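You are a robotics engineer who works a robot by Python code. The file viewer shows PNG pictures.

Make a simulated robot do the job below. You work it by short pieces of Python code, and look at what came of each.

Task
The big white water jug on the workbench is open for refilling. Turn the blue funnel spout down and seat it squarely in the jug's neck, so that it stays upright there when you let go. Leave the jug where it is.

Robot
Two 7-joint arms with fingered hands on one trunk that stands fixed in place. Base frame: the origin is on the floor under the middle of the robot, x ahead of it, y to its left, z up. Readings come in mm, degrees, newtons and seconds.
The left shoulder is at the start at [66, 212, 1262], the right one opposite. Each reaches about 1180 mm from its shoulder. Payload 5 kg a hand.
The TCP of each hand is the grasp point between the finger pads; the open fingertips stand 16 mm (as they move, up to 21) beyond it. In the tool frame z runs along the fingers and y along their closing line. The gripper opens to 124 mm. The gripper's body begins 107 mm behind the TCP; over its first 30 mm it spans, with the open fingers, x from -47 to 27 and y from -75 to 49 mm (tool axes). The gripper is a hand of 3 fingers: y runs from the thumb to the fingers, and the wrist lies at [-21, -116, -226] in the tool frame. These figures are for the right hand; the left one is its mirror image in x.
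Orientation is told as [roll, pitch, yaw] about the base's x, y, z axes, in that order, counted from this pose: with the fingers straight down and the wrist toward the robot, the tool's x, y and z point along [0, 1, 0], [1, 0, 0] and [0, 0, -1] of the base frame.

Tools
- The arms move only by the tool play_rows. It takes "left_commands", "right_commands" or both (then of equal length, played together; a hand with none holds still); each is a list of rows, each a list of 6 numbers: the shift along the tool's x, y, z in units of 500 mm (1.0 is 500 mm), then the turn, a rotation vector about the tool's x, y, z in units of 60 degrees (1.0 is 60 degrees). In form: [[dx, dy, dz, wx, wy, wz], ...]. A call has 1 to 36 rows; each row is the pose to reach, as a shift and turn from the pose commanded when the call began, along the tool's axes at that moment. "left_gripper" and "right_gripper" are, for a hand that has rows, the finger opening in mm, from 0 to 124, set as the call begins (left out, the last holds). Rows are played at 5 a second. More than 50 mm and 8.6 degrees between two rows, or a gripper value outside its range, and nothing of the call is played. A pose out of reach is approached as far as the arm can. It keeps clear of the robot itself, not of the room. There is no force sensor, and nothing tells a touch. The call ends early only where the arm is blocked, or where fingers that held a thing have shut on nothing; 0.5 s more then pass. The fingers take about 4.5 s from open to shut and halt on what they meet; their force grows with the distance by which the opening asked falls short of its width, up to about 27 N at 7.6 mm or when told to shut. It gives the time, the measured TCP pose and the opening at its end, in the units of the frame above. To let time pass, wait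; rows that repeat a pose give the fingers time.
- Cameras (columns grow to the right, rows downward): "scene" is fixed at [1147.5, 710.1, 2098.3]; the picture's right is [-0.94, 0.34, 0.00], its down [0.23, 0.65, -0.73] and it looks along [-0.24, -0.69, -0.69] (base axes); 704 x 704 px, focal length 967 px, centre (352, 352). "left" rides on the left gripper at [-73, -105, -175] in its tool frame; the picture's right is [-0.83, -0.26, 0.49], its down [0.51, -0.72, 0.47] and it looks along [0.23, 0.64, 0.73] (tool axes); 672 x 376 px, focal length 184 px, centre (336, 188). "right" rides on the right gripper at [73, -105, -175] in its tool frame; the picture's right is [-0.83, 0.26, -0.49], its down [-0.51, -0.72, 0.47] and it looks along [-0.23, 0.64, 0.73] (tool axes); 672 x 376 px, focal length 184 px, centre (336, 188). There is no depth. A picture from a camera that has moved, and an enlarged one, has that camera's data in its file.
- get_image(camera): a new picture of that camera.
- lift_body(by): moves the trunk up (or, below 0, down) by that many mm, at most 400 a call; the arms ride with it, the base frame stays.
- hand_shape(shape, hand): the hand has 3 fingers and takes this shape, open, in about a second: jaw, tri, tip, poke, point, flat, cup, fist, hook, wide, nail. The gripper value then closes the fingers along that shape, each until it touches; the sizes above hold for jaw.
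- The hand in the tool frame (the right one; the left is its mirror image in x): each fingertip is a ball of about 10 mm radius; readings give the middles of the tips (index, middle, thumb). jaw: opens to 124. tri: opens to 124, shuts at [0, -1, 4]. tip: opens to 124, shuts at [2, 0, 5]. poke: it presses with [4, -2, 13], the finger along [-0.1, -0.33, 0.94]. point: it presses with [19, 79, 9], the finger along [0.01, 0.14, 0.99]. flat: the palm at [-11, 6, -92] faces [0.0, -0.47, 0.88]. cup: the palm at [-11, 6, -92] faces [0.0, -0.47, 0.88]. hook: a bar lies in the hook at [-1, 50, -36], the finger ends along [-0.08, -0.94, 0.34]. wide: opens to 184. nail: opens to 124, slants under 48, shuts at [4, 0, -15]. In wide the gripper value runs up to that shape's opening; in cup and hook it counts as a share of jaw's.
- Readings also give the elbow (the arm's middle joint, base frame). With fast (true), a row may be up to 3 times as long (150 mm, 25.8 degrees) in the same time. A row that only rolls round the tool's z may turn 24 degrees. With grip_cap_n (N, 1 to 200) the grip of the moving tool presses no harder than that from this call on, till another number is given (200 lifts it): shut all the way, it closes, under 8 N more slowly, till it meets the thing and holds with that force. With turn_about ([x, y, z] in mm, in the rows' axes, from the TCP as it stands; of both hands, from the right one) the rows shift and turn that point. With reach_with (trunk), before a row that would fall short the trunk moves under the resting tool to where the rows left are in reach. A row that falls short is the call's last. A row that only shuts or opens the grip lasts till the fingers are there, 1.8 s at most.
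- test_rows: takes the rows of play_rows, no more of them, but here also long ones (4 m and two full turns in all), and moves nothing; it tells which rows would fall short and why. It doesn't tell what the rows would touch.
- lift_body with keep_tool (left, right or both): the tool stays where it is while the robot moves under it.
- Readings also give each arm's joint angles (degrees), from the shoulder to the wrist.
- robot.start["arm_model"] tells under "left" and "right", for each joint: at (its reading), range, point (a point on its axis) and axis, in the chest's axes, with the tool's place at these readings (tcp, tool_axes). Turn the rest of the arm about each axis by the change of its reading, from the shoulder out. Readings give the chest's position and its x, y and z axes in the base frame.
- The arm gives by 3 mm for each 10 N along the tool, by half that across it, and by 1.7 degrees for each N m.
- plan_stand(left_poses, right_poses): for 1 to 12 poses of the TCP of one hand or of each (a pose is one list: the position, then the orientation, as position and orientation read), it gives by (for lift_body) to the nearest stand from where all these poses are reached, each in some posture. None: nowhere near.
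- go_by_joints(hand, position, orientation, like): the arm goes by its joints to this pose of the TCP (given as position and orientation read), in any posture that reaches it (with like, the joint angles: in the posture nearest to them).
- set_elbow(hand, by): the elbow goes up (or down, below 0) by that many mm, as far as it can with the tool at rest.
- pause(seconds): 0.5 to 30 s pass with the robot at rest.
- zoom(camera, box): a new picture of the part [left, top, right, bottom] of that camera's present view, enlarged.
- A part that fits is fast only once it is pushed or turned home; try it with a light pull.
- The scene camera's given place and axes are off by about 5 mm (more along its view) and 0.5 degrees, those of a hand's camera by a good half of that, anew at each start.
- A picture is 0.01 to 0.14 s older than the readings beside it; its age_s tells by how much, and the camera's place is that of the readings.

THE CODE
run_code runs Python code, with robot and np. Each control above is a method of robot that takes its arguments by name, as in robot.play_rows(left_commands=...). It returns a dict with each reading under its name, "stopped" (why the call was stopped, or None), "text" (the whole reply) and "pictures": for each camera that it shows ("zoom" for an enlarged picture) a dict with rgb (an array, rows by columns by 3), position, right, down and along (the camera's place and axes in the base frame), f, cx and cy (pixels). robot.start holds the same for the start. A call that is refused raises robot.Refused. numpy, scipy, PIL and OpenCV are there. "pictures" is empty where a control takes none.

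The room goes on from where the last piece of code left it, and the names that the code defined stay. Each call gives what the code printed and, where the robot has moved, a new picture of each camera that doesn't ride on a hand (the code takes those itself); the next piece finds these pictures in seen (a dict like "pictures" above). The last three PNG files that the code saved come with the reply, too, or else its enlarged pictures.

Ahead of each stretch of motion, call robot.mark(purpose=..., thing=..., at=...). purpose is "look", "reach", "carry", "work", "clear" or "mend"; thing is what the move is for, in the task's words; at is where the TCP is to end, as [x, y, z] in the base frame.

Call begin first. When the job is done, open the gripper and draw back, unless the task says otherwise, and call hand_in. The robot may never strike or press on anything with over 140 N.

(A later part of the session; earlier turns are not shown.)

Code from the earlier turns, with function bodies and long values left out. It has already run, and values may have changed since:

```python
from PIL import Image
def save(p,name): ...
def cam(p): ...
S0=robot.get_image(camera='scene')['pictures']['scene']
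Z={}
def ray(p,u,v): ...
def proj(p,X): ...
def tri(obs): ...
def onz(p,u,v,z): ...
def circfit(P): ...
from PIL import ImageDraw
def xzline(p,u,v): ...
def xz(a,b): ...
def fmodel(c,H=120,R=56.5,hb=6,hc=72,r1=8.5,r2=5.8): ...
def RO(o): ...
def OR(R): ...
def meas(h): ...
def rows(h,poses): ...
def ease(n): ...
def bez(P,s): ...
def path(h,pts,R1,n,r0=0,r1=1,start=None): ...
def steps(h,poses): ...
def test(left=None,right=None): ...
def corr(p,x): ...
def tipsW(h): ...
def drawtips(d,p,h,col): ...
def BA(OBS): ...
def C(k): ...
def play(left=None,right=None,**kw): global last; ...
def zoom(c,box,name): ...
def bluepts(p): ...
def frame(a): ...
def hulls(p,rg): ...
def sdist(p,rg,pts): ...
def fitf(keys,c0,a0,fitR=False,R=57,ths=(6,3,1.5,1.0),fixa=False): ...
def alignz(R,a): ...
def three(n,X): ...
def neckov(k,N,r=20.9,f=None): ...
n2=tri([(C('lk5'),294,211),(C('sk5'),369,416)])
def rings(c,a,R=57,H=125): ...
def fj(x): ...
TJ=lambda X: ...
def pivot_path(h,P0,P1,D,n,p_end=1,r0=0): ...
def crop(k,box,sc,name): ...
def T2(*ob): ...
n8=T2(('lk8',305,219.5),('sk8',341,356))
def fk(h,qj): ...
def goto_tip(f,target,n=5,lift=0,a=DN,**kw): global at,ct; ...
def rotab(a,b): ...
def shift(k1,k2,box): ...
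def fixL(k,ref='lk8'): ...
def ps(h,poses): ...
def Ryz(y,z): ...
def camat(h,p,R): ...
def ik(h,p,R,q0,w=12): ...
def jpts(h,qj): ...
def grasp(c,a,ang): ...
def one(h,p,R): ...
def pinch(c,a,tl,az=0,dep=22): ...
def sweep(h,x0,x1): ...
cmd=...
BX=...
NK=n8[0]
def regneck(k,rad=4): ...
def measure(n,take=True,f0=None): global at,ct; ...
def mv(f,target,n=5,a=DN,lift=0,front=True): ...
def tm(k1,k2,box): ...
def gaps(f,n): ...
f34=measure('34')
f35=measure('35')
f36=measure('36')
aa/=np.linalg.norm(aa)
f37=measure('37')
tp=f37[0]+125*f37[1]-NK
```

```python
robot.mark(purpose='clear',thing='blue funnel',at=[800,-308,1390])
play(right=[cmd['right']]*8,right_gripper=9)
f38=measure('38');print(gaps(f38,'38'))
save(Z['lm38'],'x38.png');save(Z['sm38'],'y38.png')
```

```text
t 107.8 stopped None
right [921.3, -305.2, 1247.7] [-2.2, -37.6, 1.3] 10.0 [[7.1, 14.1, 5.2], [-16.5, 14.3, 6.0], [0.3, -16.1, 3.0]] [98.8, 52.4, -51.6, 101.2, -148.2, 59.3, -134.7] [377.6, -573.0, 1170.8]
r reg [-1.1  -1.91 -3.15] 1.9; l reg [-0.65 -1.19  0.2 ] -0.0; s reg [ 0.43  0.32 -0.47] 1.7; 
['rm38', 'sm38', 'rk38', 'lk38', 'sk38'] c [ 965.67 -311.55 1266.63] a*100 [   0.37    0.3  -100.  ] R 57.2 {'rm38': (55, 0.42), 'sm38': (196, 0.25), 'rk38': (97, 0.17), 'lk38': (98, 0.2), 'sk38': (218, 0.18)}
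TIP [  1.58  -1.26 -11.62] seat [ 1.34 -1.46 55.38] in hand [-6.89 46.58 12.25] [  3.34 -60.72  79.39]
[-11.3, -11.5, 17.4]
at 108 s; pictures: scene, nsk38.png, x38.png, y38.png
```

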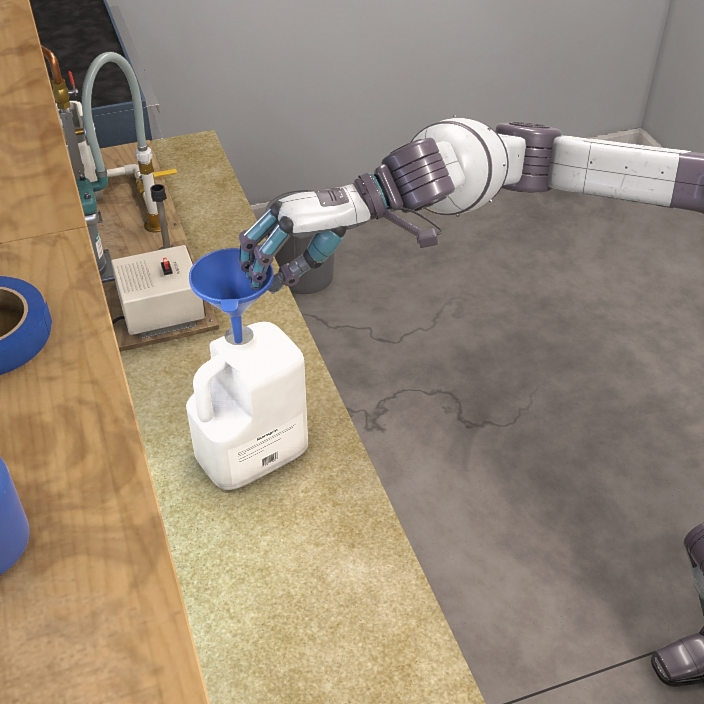

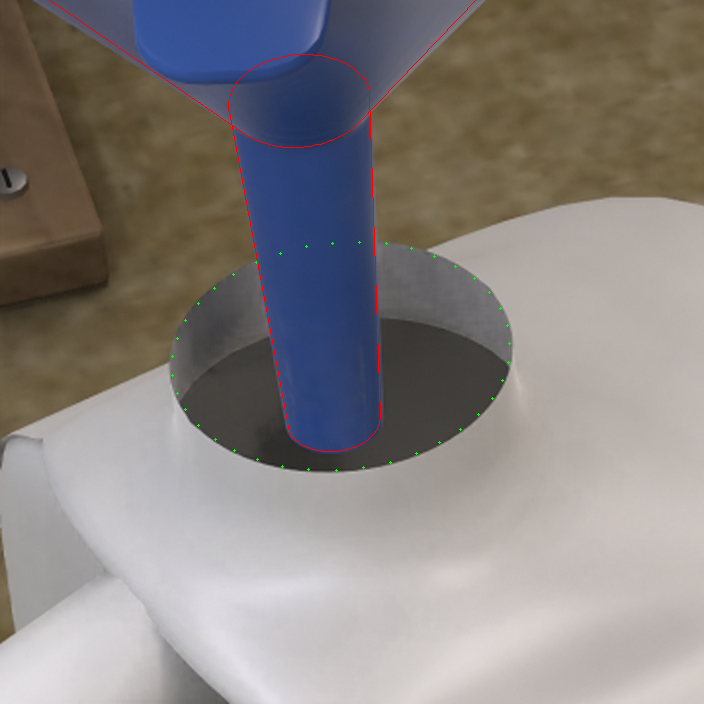

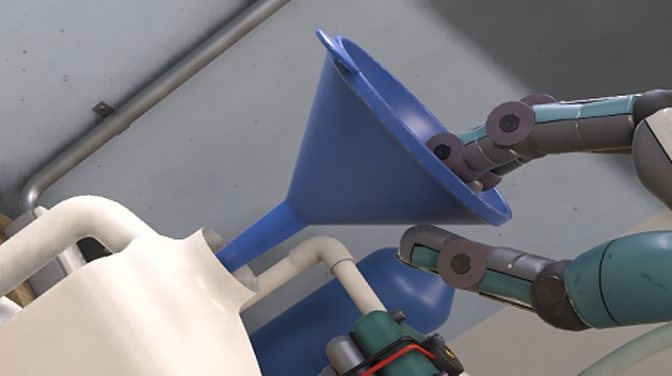

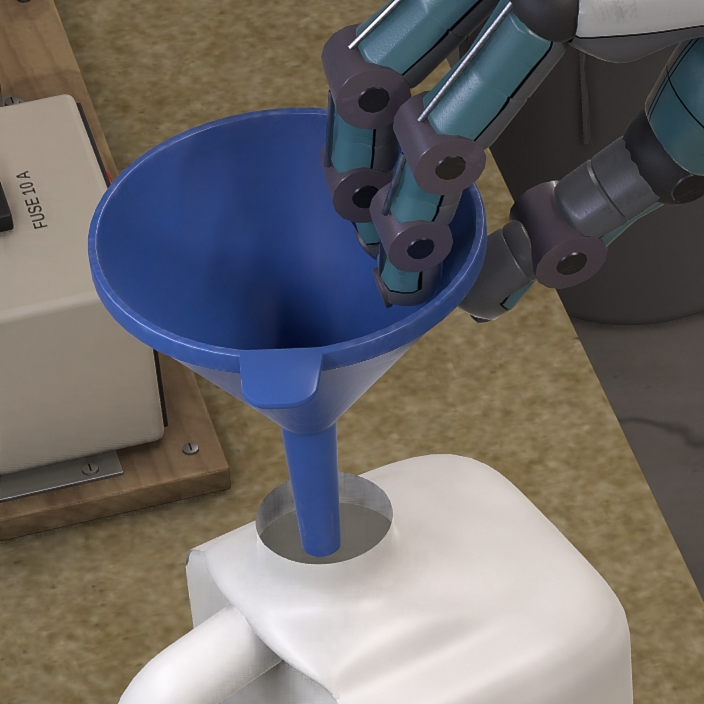

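```python
p,R=cmd['right'];z=R[:,2];y=R[:,1]
E=p-z*130+[-110,-10,10]
robot.mark(purpose='clear',thing='blue funnel',at=[float(x) for x in E])
q=[(p+y*s,R) for s in(0.5,1,1.5,2,2.5)]
q+=path('right',[q[-1][0]-z*90,q[-1][0]-z*135,E],R,14,start=q[-1])
print(np.array([R.T@(a-p) for a,_ in q[4:13]]))
t=robot.test_rows(right_commands=rows('right',q))['text'];print(t)
if t.startswith('every row'):
    play(right=q,right_gripper=54)
    zoom('scene',BX['sm'],'sm39');zoom('scene',BX['sk'],'sk39');zoom('left',BX['lm'],'lm39')
    print('moved px',tm('sm38','sm39',(200,330,350,420)),tm('sk38','sk39',(200,200,420,400)))
```

```text
[[   0.      2.5     0.  ]
 [  -0.      2.5    -3.36]
 [  -0.      2.49  -13.05]
 [  -0.01    2.39  -27.94]
 [  -0.07    1.94  -46.51]
 [  -0.23    0.6   -67.19]
 [  -0.6    -2.42  -88.66]
 [  -1.28   -7.96 -109.98]
 [  -2.34  -16.62 -130.55]]
every row is in reach
right fingertips at the last pose, as now bent (base frame): [[745.0, -303.0, 1366.0], [745.0, -327.0, 1366.0], [720.0, -312.0, 1349.0]]
t 112.8 stopped None
right [730.9, -310.0, 1361.1] [-2.2, -37.7, 1.2] 52.8 [[8.6, 36.9, 5.0], [-16.1, 36.4, 5.4], [-0.2, -38.2, 3.3]] [105.2, 65.3, -44.1, 123.6, -134.2, 75.8, -131.2] [292.6, -635.7, 1226.2]
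moved px [-0.32  0.43] [-0.22  0.09]
at 113 s; pictures: scene, sm39.png, sk39.png, lm39.png
```

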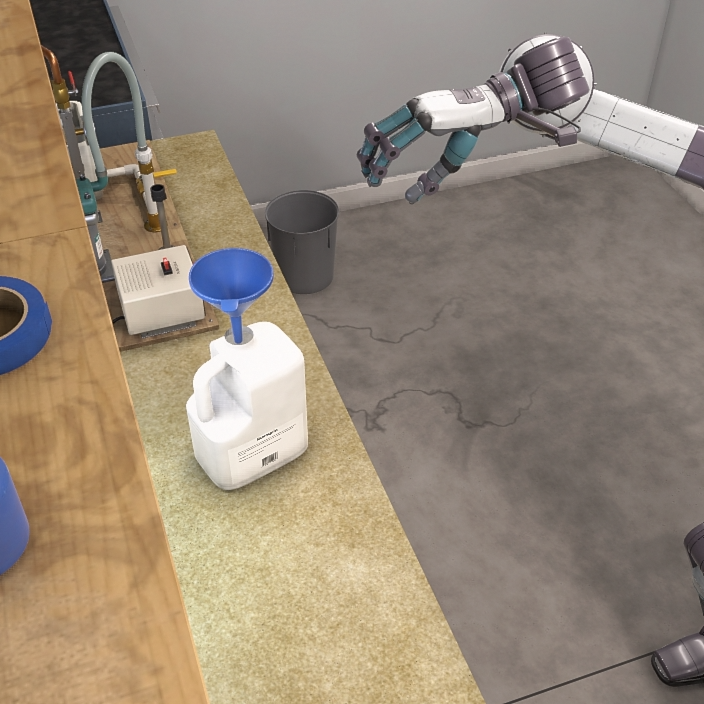

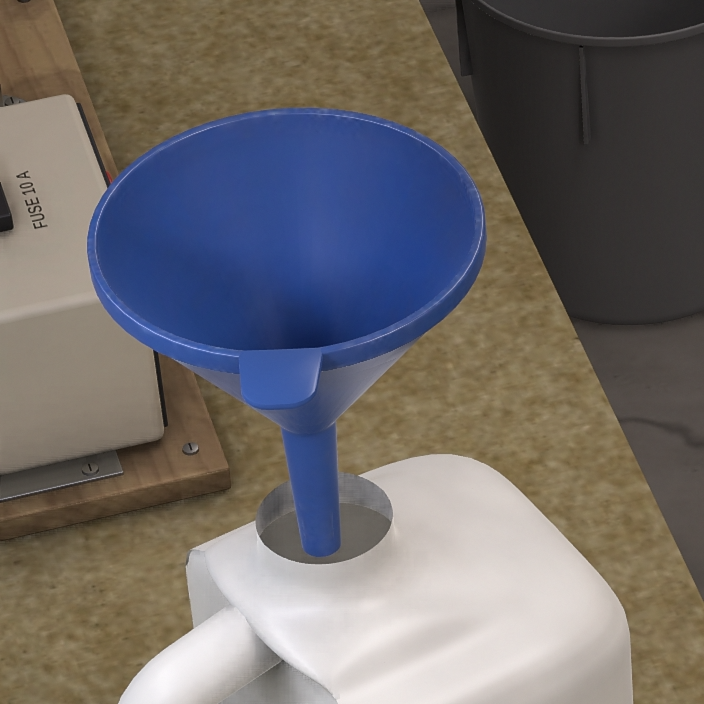

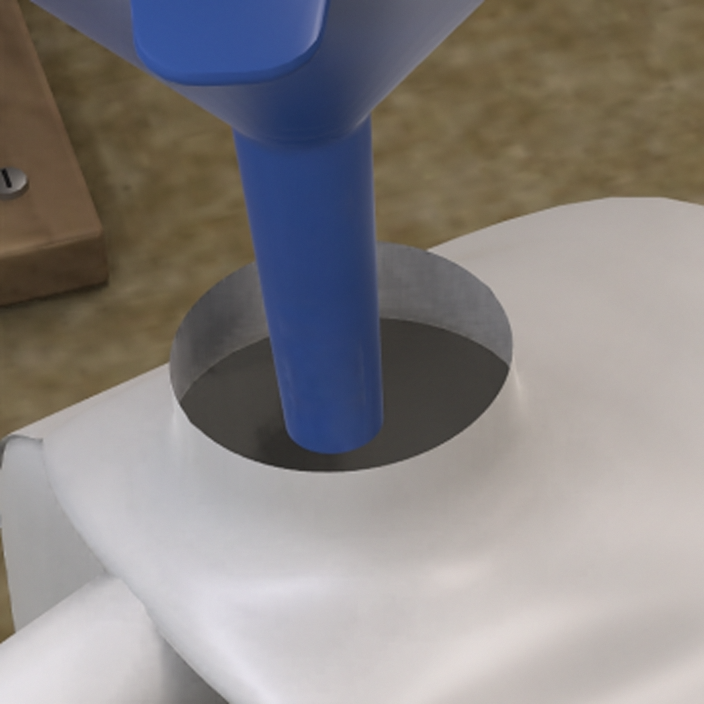

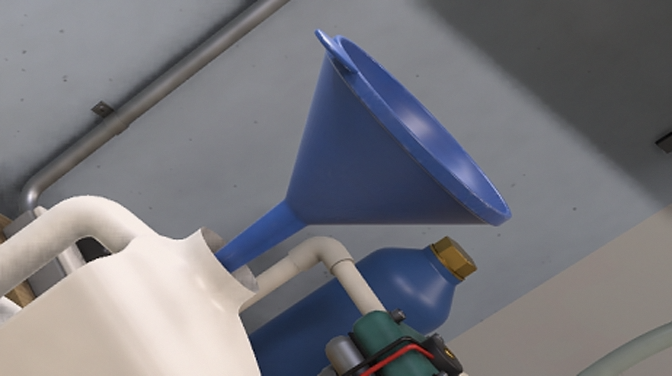

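```python
last=robot.pause(seconds=4)
zoom('scene',BX['sm'],'sm40');print('moved px (3.4 px/mm)',tm('sm39','sm40',(80,100,500,420)))
Z['r40']=robot.get_image(camera='right')['pictures']['right']
cap=T2(('lj',508,220),('rj',375,362))[0];print(cap,proj(C('r40'),cap),'jug moved',n8[0]-n2[0])
im=Image.fromarray(Z['r40']['rgb']);d=ImageDraw.Draw(im);c=proj(C('r40'),cap);d.ellipse([c[0]-2,c[1]-2,c[0]+2,c[1]+2],outline='red');im.save('r40.png')
Z['l40']=robot.get_image(camera='left')['pictures']['left']
c=proj(C('l40'),[1000,-250,950]);p=zoom('left',[c[0]-115,c[1]-65,c[0]+115,c[1]+65],'lz40')
im=Image.fromarray(p['rgb']);d=ImageDraw.Draw(im)
for X in(cap,onz(C('lj'),70,208,920),onz(C('lj'),115,170,925)):
    c=proj(C('lz40'),X);d.ellipse([c[0]-4,c[1]-4,c[0]+4,c[1]+4],outline='red')
im.save('lz40.png')
S=robot.get_image(camera='scene')['pictures']['scene']['rgb'];Image.fromarray(np.hstack([S0['rgb'][:520,:360],S[:520,:360]])).save('cmp.png')
```

```text
moved px (3.4 px/mm) [ 0.01 -0.  ]
[ 888.99 -416.99  927.88] [267.38 343.38] jug moved [  0.56 -11.99  -0.45]
at 117 s; pictures: scene, r40.png, lz40.png, cmp.png
```

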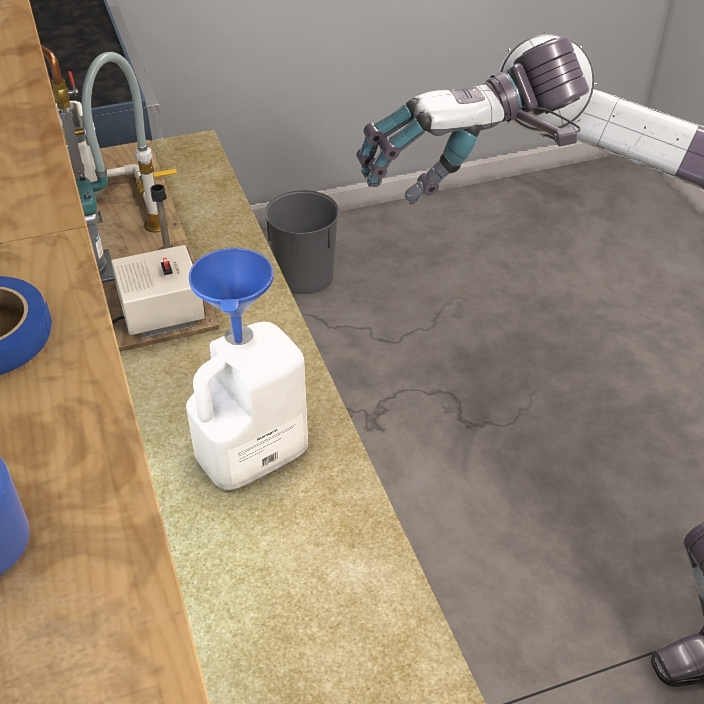

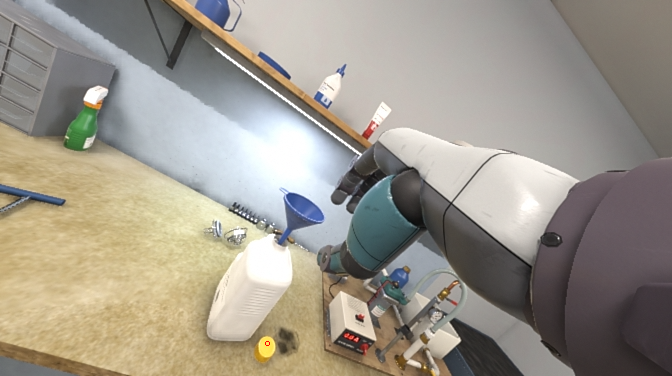

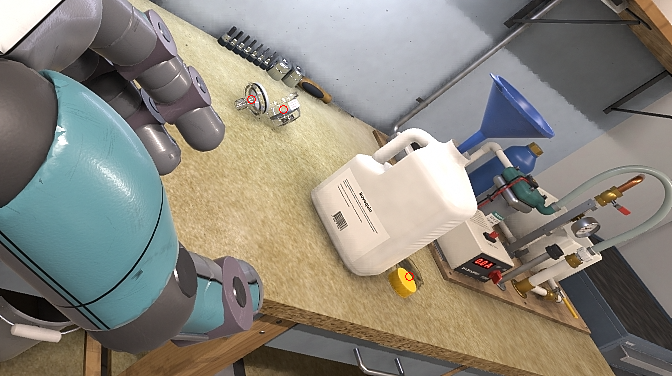

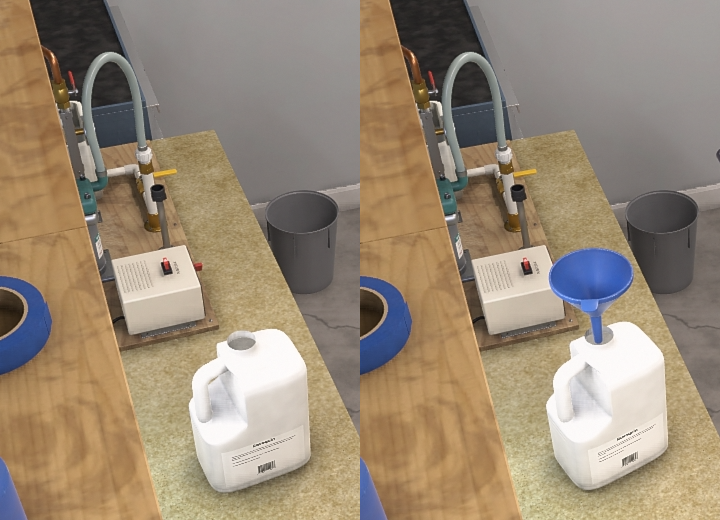

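Request:
hand_in()

```text
Handed in.
```

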